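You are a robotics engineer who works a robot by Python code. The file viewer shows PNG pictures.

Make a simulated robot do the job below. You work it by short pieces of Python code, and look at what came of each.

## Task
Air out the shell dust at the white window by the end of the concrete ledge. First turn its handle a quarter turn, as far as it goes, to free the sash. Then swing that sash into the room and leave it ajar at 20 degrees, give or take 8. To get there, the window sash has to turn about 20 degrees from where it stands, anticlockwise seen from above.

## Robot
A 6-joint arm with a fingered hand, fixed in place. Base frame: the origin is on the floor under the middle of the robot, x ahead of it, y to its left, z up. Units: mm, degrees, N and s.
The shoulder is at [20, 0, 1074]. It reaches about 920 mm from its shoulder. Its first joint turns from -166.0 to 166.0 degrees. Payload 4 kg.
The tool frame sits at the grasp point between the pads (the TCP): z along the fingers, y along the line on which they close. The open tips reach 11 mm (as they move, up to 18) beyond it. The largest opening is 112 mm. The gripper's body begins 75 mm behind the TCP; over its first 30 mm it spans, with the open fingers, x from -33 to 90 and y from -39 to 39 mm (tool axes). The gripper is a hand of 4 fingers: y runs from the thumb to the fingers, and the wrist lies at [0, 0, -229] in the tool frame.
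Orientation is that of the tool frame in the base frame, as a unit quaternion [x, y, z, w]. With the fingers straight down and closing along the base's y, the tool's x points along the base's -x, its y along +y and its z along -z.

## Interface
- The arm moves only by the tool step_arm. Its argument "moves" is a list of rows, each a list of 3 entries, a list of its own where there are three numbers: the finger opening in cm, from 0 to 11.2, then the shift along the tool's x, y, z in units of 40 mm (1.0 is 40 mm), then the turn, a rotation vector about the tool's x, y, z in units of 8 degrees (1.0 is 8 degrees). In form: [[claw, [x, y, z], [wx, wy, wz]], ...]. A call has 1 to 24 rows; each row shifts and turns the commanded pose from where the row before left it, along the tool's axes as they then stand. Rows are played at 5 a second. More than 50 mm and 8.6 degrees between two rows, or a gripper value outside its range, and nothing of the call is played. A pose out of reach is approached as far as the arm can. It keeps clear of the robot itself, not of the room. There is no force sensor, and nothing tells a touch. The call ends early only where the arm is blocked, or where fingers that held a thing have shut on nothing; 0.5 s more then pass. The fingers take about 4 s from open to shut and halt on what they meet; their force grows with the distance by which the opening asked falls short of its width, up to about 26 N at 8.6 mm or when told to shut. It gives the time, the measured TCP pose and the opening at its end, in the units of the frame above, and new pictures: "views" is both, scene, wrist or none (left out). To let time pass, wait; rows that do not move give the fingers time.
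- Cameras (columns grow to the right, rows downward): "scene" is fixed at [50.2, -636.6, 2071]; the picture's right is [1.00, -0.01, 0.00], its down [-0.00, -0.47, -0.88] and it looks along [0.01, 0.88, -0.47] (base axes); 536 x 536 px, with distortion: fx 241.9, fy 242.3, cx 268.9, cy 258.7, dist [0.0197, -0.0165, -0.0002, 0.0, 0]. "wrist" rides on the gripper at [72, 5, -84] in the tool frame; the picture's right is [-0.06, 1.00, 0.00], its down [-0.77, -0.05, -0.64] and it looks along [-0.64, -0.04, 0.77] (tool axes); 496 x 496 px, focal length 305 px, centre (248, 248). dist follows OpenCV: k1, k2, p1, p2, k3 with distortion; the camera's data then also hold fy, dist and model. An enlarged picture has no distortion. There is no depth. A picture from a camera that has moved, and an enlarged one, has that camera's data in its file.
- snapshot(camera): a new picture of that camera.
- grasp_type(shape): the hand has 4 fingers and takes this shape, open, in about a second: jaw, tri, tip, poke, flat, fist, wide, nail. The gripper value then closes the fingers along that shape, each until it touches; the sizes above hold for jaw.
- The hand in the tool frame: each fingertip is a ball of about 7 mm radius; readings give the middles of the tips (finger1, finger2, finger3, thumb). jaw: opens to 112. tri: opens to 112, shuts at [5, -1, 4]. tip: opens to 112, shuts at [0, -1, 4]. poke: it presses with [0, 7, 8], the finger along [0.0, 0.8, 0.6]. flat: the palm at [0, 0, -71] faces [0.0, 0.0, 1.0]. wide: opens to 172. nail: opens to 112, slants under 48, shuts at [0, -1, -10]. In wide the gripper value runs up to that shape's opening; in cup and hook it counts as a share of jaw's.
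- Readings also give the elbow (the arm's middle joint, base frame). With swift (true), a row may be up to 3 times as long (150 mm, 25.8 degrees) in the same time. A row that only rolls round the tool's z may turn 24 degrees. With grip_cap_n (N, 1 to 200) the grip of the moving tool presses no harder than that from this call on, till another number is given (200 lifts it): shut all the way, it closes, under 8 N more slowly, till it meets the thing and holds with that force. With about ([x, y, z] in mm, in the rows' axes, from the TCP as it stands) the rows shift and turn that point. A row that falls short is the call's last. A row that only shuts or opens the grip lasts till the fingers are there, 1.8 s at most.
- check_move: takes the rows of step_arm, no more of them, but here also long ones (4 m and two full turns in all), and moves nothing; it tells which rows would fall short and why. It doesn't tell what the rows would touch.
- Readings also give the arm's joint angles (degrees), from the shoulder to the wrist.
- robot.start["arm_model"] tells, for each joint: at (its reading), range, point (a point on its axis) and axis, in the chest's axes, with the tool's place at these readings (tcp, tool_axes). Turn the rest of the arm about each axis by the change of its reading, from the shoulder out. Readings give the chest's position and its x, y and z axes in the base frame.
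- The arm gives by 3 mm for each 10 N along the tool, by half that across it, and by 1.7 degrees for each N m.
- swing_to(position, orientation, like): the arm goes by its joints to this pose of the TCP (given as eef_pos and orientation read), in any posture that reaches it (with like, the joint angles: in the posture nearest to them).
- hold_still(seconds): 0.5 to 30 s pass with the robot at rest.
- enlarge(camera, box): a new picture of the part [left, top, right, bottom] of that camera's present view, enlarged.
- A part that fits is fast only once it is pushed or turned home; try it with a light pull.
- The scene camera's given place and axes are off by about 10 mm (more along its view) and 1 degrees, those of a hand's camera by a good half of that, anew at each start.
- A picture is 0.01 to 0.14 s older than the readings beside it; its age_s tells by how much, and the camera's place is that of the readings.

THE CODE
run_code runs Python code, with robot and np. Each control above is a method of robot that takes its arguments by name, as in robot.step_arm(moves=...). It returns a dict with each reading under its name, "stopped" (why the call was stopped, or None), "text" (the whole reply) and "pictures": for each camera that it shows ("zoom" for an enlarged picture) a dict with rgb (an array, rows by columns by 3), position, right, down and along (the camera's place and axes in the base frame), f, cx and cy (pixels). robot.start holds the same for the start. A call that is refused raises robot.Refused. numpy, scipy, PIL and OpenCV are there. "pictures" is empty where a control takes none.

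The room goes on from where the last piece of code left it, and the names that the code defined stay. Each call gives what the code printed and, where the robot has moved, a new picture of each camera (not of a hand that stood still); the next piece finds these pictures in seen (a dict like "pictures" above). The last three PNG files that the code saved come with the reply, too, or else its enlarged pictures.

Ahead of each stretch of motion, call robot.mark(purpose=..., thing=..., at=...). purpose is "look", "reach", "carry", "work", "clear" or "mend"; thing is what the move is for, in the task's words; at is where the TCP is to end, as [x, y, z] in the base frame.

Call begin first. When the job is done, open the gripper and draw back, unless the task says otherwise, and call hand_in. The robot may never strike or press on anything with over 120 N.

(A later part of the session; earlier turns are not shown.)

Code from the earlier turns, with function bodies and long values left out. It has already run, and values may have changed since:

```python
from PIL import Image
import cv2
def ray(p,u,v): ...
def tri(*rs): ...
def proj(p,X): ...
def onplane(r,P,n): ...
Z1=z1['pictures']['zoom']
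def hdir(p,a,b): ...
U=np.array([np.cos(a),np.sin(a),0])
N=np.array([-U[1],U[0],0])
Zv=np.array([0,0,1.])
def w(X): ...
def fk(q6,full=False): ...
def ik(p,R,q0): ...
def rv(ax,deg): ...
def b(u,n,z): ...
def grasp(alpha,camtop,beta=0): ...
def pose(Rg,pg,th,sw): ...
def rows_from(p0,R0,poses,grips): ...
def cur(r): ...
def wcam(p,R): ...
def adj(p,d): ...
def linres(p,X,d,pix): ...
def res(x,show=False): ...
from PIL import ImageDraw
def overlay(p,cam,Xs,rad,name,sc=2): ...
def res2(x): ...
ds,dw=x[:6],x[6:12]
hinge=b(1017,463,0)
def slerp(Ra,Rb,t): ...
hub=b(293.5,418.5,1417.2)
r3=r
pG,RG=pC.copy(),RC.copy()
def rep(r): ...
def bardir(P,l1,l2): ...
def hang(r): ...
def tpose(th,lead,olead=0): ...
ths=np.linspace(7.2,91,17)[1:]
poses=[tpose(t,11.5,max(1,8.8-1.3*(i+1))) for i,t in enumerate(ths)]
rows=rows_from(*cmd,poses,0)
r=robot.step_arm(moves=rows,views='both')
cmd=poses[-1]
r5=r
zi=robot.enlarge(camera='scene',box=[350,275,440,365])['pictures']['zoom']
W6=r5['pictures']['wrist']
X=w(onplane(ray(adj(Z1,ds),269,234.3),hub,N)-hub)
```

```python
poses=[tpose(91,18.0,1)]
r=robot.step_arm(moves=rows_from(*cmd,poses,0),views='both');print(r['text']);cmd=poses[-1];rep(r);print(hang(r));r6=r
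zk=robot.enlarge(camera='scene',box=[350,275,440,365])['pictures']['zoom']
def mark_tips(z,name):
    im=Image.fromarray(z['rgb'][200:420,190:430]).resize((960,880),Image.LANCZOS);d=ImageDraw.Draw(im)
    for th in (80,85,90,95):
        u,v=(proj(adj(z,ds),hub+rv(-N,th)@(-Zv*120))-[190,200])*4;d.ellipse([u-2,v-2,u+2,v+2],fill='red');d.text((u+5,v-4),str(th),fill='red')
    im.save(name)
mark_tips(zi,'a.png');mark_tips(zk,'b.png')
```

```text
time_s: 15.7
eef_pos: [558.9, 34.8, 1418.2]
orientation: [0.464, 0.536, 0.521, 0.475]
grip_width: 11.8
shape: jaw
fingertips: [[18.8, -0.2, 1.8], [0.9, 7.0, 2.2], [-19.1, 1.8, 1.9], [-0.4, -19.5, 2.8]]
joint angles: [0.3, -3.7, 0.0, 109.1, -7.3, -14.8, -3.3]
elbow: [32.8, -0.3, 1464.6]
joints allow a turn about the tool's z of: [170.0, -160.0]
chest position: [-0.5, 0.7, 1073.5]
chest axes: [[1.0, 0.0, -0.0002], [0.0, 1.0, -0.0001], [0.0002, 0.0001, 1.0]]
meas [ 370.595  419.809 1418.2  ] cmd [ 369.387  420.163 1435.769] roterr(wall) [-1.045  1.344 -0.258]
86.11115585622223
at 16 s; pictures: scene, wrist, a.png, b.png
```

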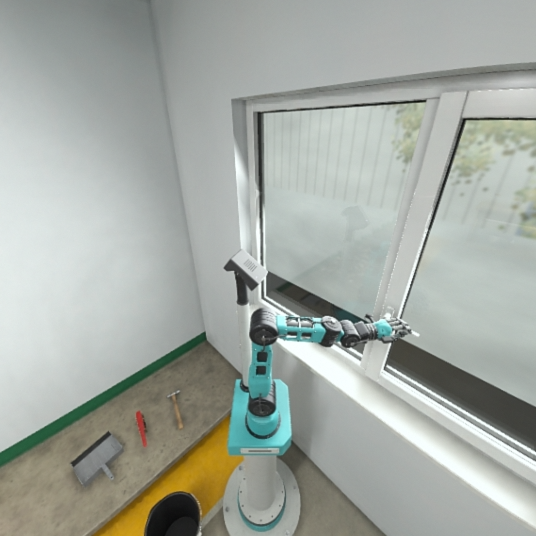

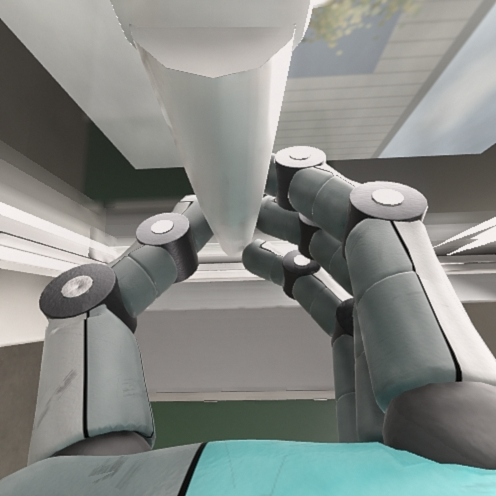

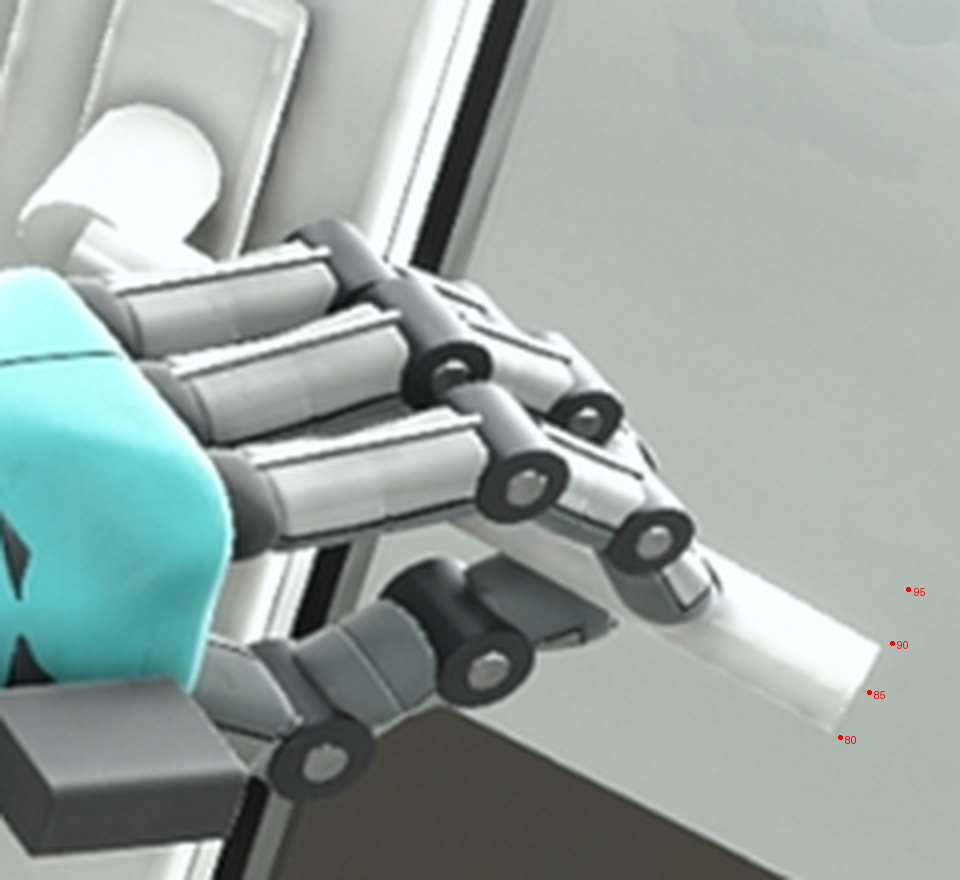

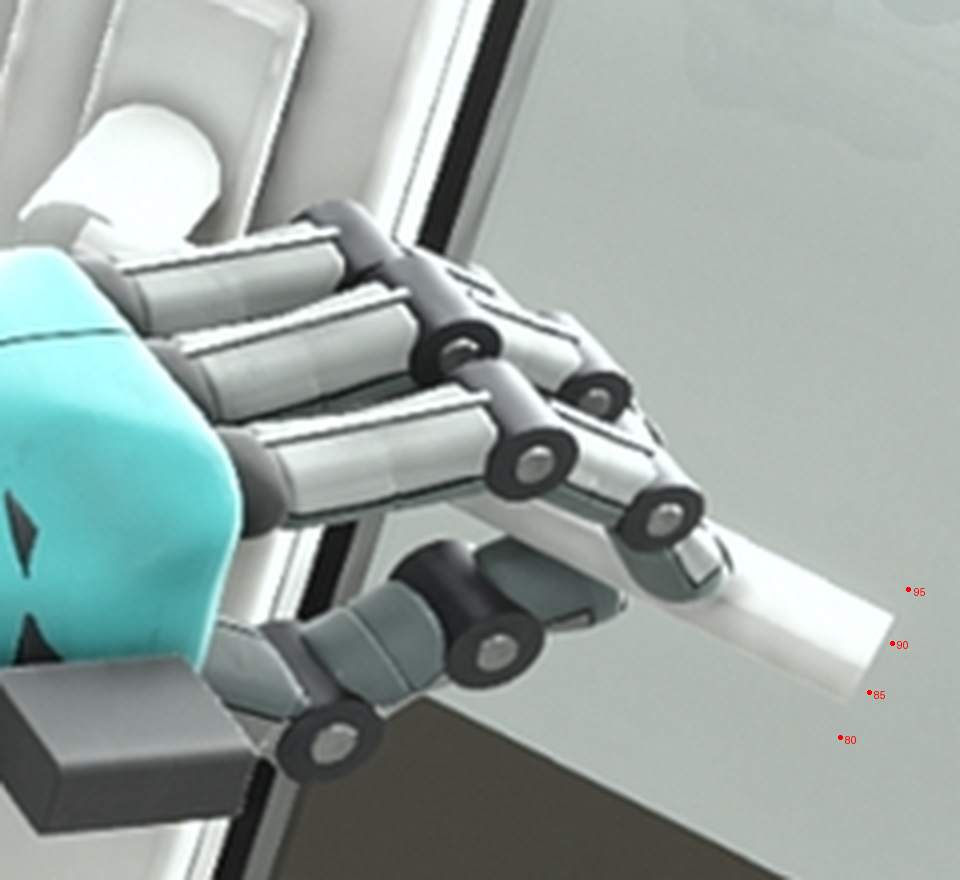

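```python
poses=[tpose(91,25.0,1)]
r=robot.step_arm(moves=rows_from(*cmd,poses,0),views='both');print(r['text']);cmd=poses[-1];rep(r);print(hang(r));r7=r
zk=robot.enlarge(camera='scene',box=[350,275,440,365])['pictures']['zoom']
mark_tips(zk,'b.png')
```

```text
time_s: 16.4
eef_pos: [559.7, 35.5, 1427.1]
orientation: [0.466, 0.538, 0.519, 0.474]
grip_width: 13.1
shape: jaw
fingertips: [[19.0, -1.9, 1.7], [0.0, 5.3, 1.4], [-18.9, -0.3, 1.3], [-0.3, -21.0, 2.9]]
joint angles: [0.2, -3.8, 0.0, 107.4, -7.1, -12.7, -3.2]
elbow: [31.8, 1.4, 1465.7]
joints allow a turn about the tool's z of: [170.0, -160.0]
chest position: [-0.4, 0.6, 1073.5]
chest axes: [[1.0, 0.0, -0.0003], [0.0, 1.0, 0.0], [0.0003, 0.0, 1.0]]
meas [ 370.665  420.87  1427.1  ] cmd [ 369.265  420.163 1442.768] roterr(wall) [-1.382  1.567 -0.325]
91.52226328642776
at 16 s; pictures: scene, wrist, b.png
```

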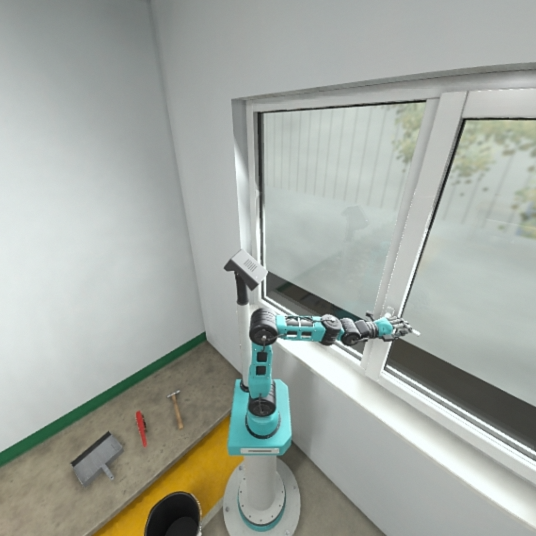

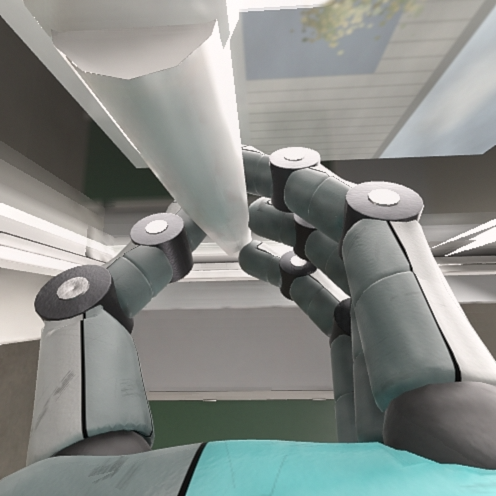

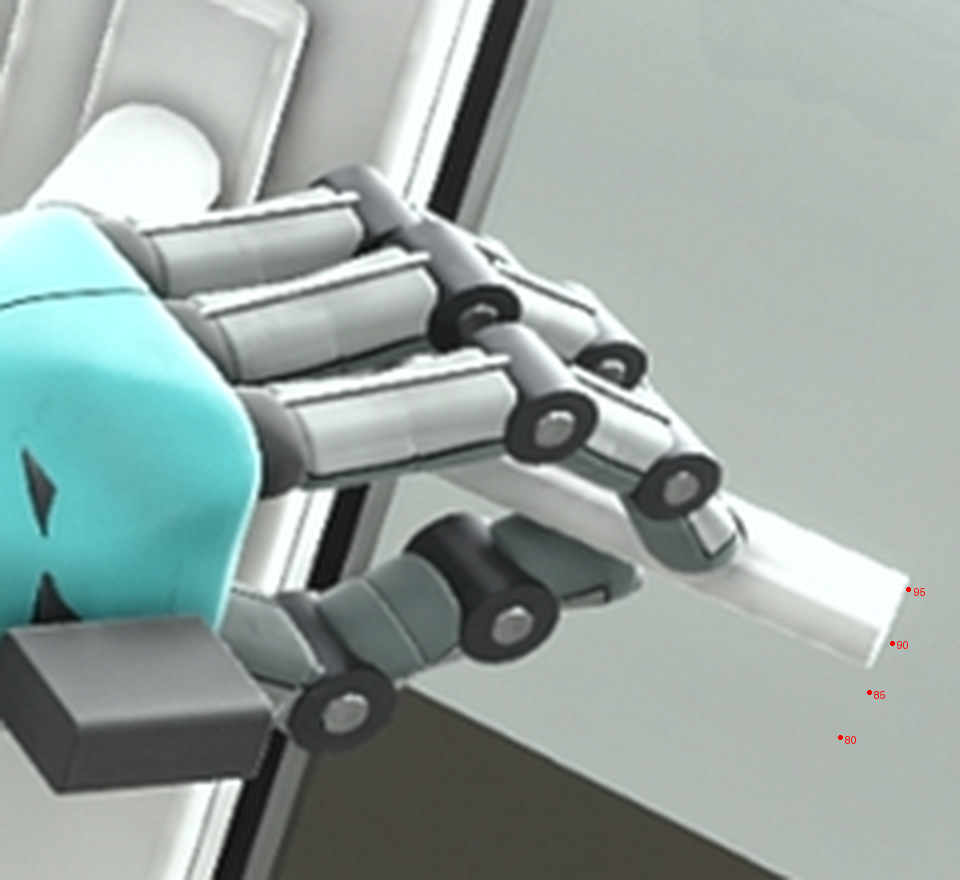

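```python
def spose(sw,piv=0,lift=5):
    p,R=pose(RG,pG,91,sw);return p+Zv*lift,rv(Zv,-piv)@R
robot.mark(purpose='work',thing='window sash',at=spose(20)[0].tolist())
poses=[spose(0,0,14),spose(0.3,0,6),spose(0.9,0.3),spose(1.6,0.6)]
r=robot.step_arm(moves=rows_from(*cmd,poses,0),views='both');print(r['text']);cmd=poses[-1];rep(r);print(hang(r));r8=r
zk=robot.enlarge(camera='scene',box=[350,275,440,365])['pictures']['zoom']
```

```text
time_s: 17.6
eef_pos: [547.1, 21.0, 1422.0]
orientation: [0.458, 0.535, 0.53, 0.472]
grip_width: 10.8
shape: jaw
fingertips: [[19.6, 0.5, 1.5], [0.0, 8.1, 2.7], [-18.5, 4.2, 1.8], [0.7, -17.9, 2.5]]
joint angles: [5.3, -5.2, 0.0, 110.6, -13.5, -15.4, -4.7]
elbow: [23.0, -0.1, 1464.2]
joints allow a turn about the tool's z of: [170.0, -160.0]
chest position: [-0.7, 0.7, 1073.5]
chest axes: [[1.0, 0.0, 0.0], [0.0, 1.0, -0.0001], [0.0, 0.0001, 1.0]]
meas [ 372.009  401.707 1422.   ] cmd [ 371.15   402.106 1422.772] roterr(wall) [-0.236  0.15  -0.263]
89.92790164447462
at 18 s; pictures: scene, wrist, 044_zoom.png
```

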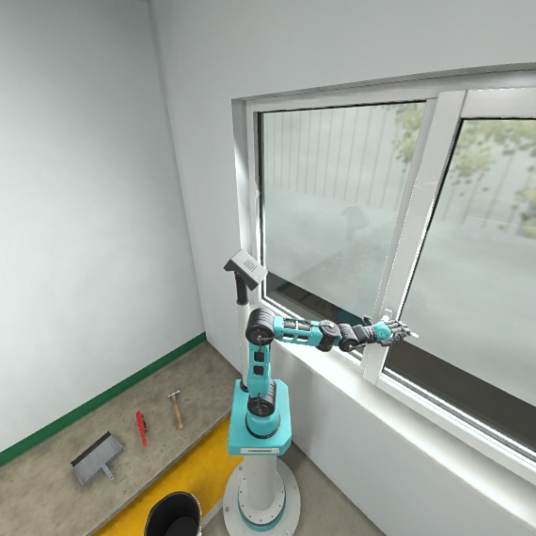

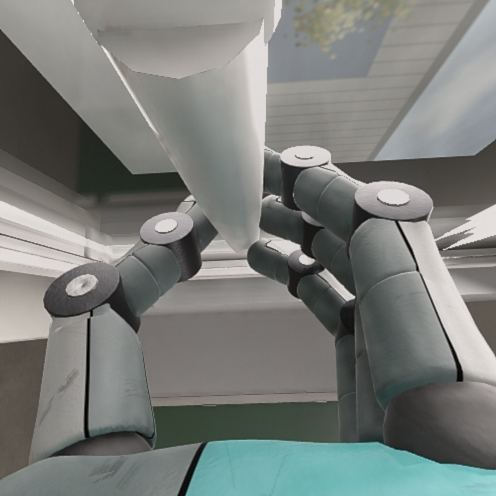

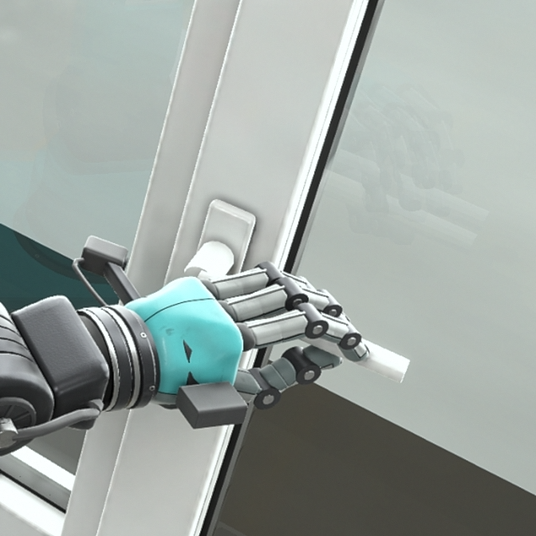

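```python
st=np.array([.6,1,1.3,1.5,1.5,1.5,1.5,1.5,1.5,1.5,1.4,1.2,1,.7,.45,.25]);sws=1.6+np.cumsum(st)*18.4/st.sum()
poses=[spose(a_,0.6+(a_-1.6)/18.4*9.0,5-2.5*min(1,(a_-1.6)/6)) for a_ in sws]
rows=rows_from(*cmd,poses,0)
print(ik(*poses[-1],np.array([62,2,108,-77,-4,-19.])))
ck=robot.check_move(moves=rows)['text'];print(ck)
if ck.startswith('every'):
    r=robot.step_arm(moves=rows,views='both');print(r['text']);cmd=poses[-1];rep(r);r9=r
    zl=robot.enlarge(camera='scene',box=[268,268,536,536])['pictures']['zoom']
```

```text
(array([ 62.647,   3.166, 105.924, -80.827,  -3.917, -19.942]), np.float64(3.481591107855345e-09))
every row is in reach
fingertips at the last pose, as now bent (base frame): [[440.0, -140.0, 1418.0], [447.0, -157.0, 1426.0], [452.0, -176.0, 1422.0], [447.0, -158.0, 1400.0]]
time_s: 21.0
eef_pos: [442.9, -156.1, 1420.3]
orientation: [0.414, 0.57, 0.571, 0.422]
grip_width: 8.6
shape: jaw
fingertips: [[19.4, 0.0, 1.1], [0.5, 9.5, 2.9], [-19.1, -5.9, -0.6], [-0.7, -15.1, 3.0]]
joint angles: [62.4, 3.2, 0.0, 105.9, -80.7, -3.7, -19.4]
elbow: [46.7, -53.2, 1462.7]
joints allow a turn about the tool's z of: [190.0, -150.0]
chest position: [-0.7, 0.7, 1073.5]
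chest axes: [[1.0, 0.0, 0.0], [0.0, 1.0, -0.0001], [0.0, 0.0001, 1.0]]
meas [ 423.557  202.798 1420.3  ] cmd [ 423.39   201.357 1420.272] roterr(wall) [0.047 0.678 0.139]
at 21 s; pictures: scene, wrist, 048_zoom.png
```

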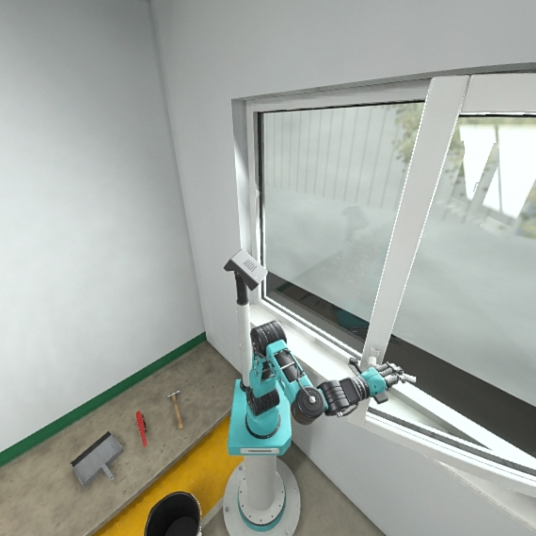

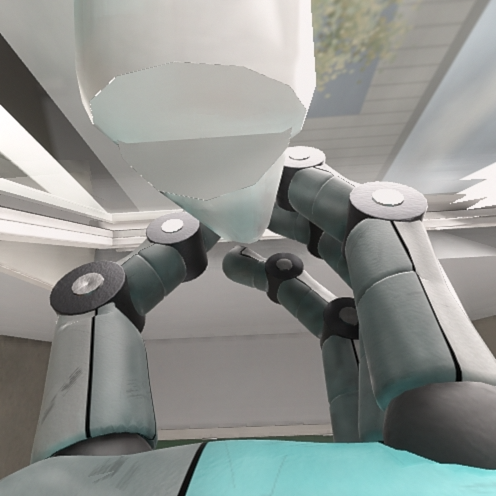

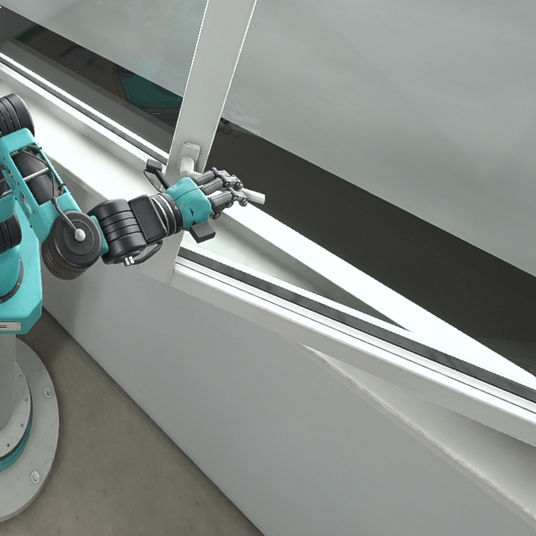

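```python
angs=[hdir(adj(zl,ds),(177,256),(535,404))[1]+45,hdir(adj(zl,ds),(169,285),(535,446))[1]+45];print(angs)
pE,RE=cmd;sh=np.array([20,0,0.])
poses=[(pE,RE)]+[(sh+rv(Zv,-a_)@(pE-sh),rv(Zv,-a_)@RE) for a_ in (1.5,4,7,10,13,15,16)]
rows=rows_from(pE,RE,poses,[5.5,5.5,6,6.5,7,7.5,8,8])
ck=robot.check_move(moves=rows)['text'];print(ck)
if ck.startswith('every') and abs(np.mean(angs)-20)<3:
    robot.mark(purpose='clear',thing='window handle',at=poses[-1][0].tolist())
    r=robot.step_arm(moves=rows,views='both');print(r['text']);cmd=poses[-1];rep(r)
    zm=robot.enlarge(camera='scene',box=[268,268,536,536])['pictures']['zoom']
    zn=robot.enlarge(camera='scene',box=[345,325,435,415])['pictures']['zoom']
```

```text
[np.float64(19.183436437778024), np.float64(19.223107047062122)]
every row is in reach
fingertips at the last pose, as now bent (base frame): [[385.0, -249.0, 1417.0], [388.0, -268.0, 1427.0], [384.0, -287.0, 1412.0], [388.0, -269.0, 1402.0]]
time_s: 24.5
eef_pos: [383.6, -269.6, 1416.5]
orientation: [0.487, 0.507, 0.505, 0.5]
grip_width: 79.3
shape: jaw
fingertips: [[19.0, 45.7, 4.9], [-0.2, 46.3, 4.9], [-19.2, 45.5, 4.3], [-0.5, -47.6, 3.8]]
joint angles: [78.3, 3.7, 0.0, 106.1, -80.5, -4.0, -20.5]
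elbow: [33.8, -62.6, 1461.0]
joints allow a turn about the tool's z of: [190.0, -150.0]
chest position: [-0.7, 0.6, 1073.5]
chest axes: [[1.0, 0.0, 0.0], [0.0, 1.0, 0.0], [0.0, 0.0, 1.0]]
meas [ 461.882   80.61  1416.5  ] cmd [ 459.14    81.301 1420.272] roterr(wall) [0.086 0.236 0.031]
at 25 s; pictures: scene, wrist, 052_zoom.png, 053_zoom.png
```

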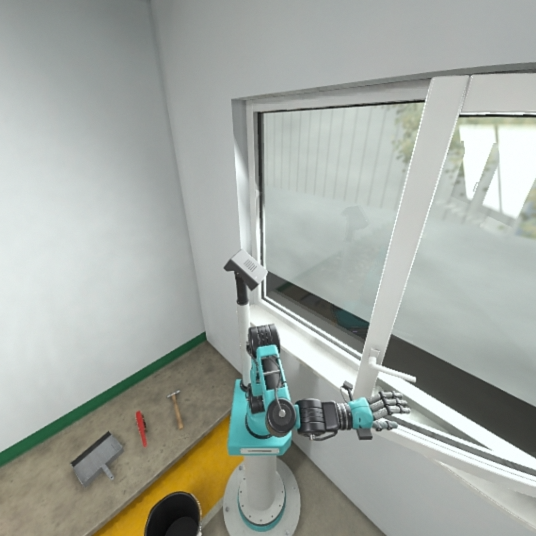

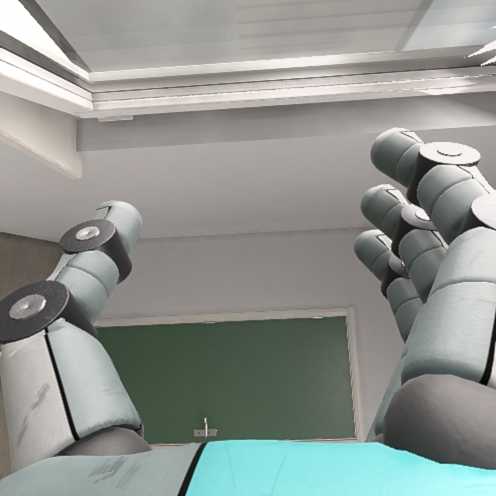

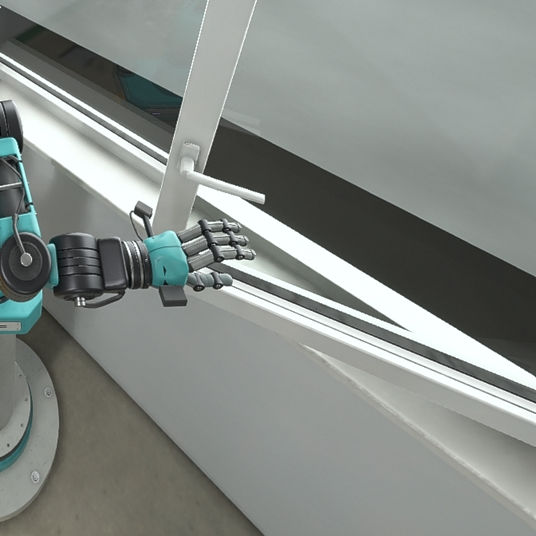

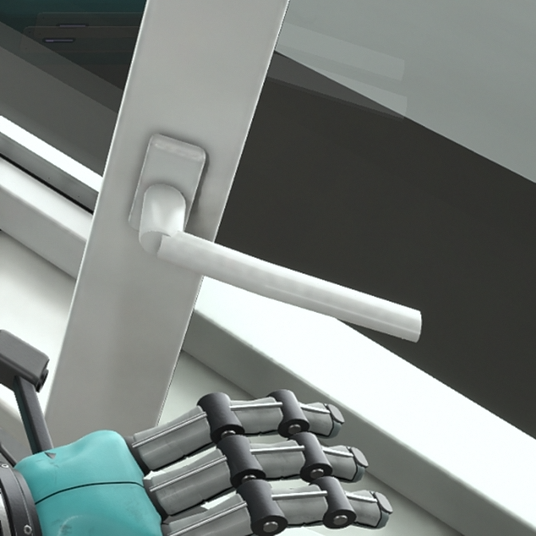

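```python
robot.hold_still(seconds=2)
zo=robot.enlarge(camera='scene',box=[345,325,435,415])['pictures']['zoom']
g=lambda z:cv2.cvtColor(z['rgb'],cv2.COLOR_RGB2GRAY)[120:350,110:430].astype(np.float32)
print('shift px',cv2.phaseCorrelate(g(zn),g(zo)))
H=onplane(ray(adj(zo,ds),159,245),hub,Zv);d0=hub-hinge;d1=H-hinge
sw=np.degrees(np.arctan2(d1[1],d1[0])-np.arctan2(d0[1],d0[0]));print('sash',sw,np.linalg.norm(d0[:2]),np.linalg.norm(d1[:2]))
T=onplane(ray(adj(zo,ds),421,326),H,rv(Zv,sw)@N)-H;print('handle',np.degrees(np.arctan2(np.linalg.norm(T[:2]),-T[2])),np.linalg.norm(T))
```

```text
shift px ((-0.0019601996172582403, 0.0038499762199109), 0.9900673385461172)
sash 19.568887736178723 724.8672292220142 727.1787355905963
handle 92.4025172940075 119.6750906285395
at 27 s; pictures: scene, wrist, 056_zoom.png
```

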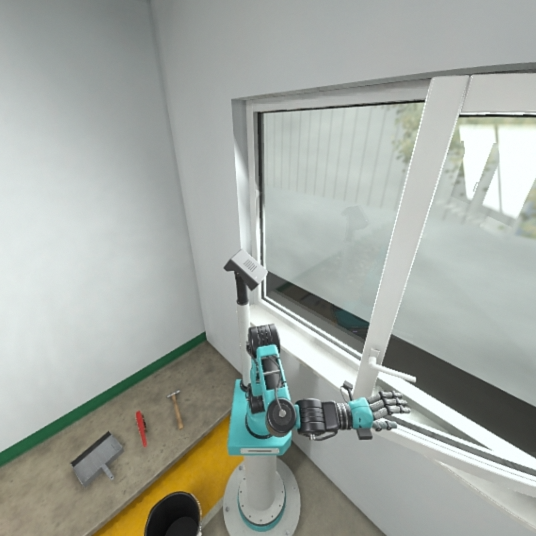

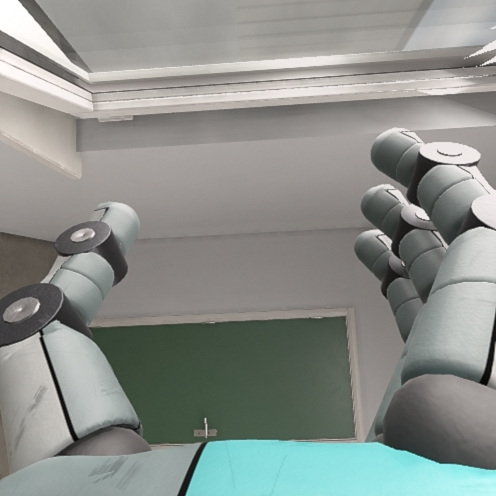

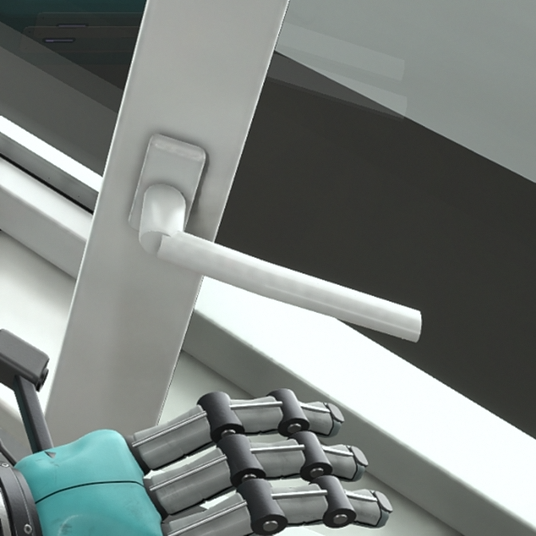

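Request:
hand_in()

```text
Handed in.
```

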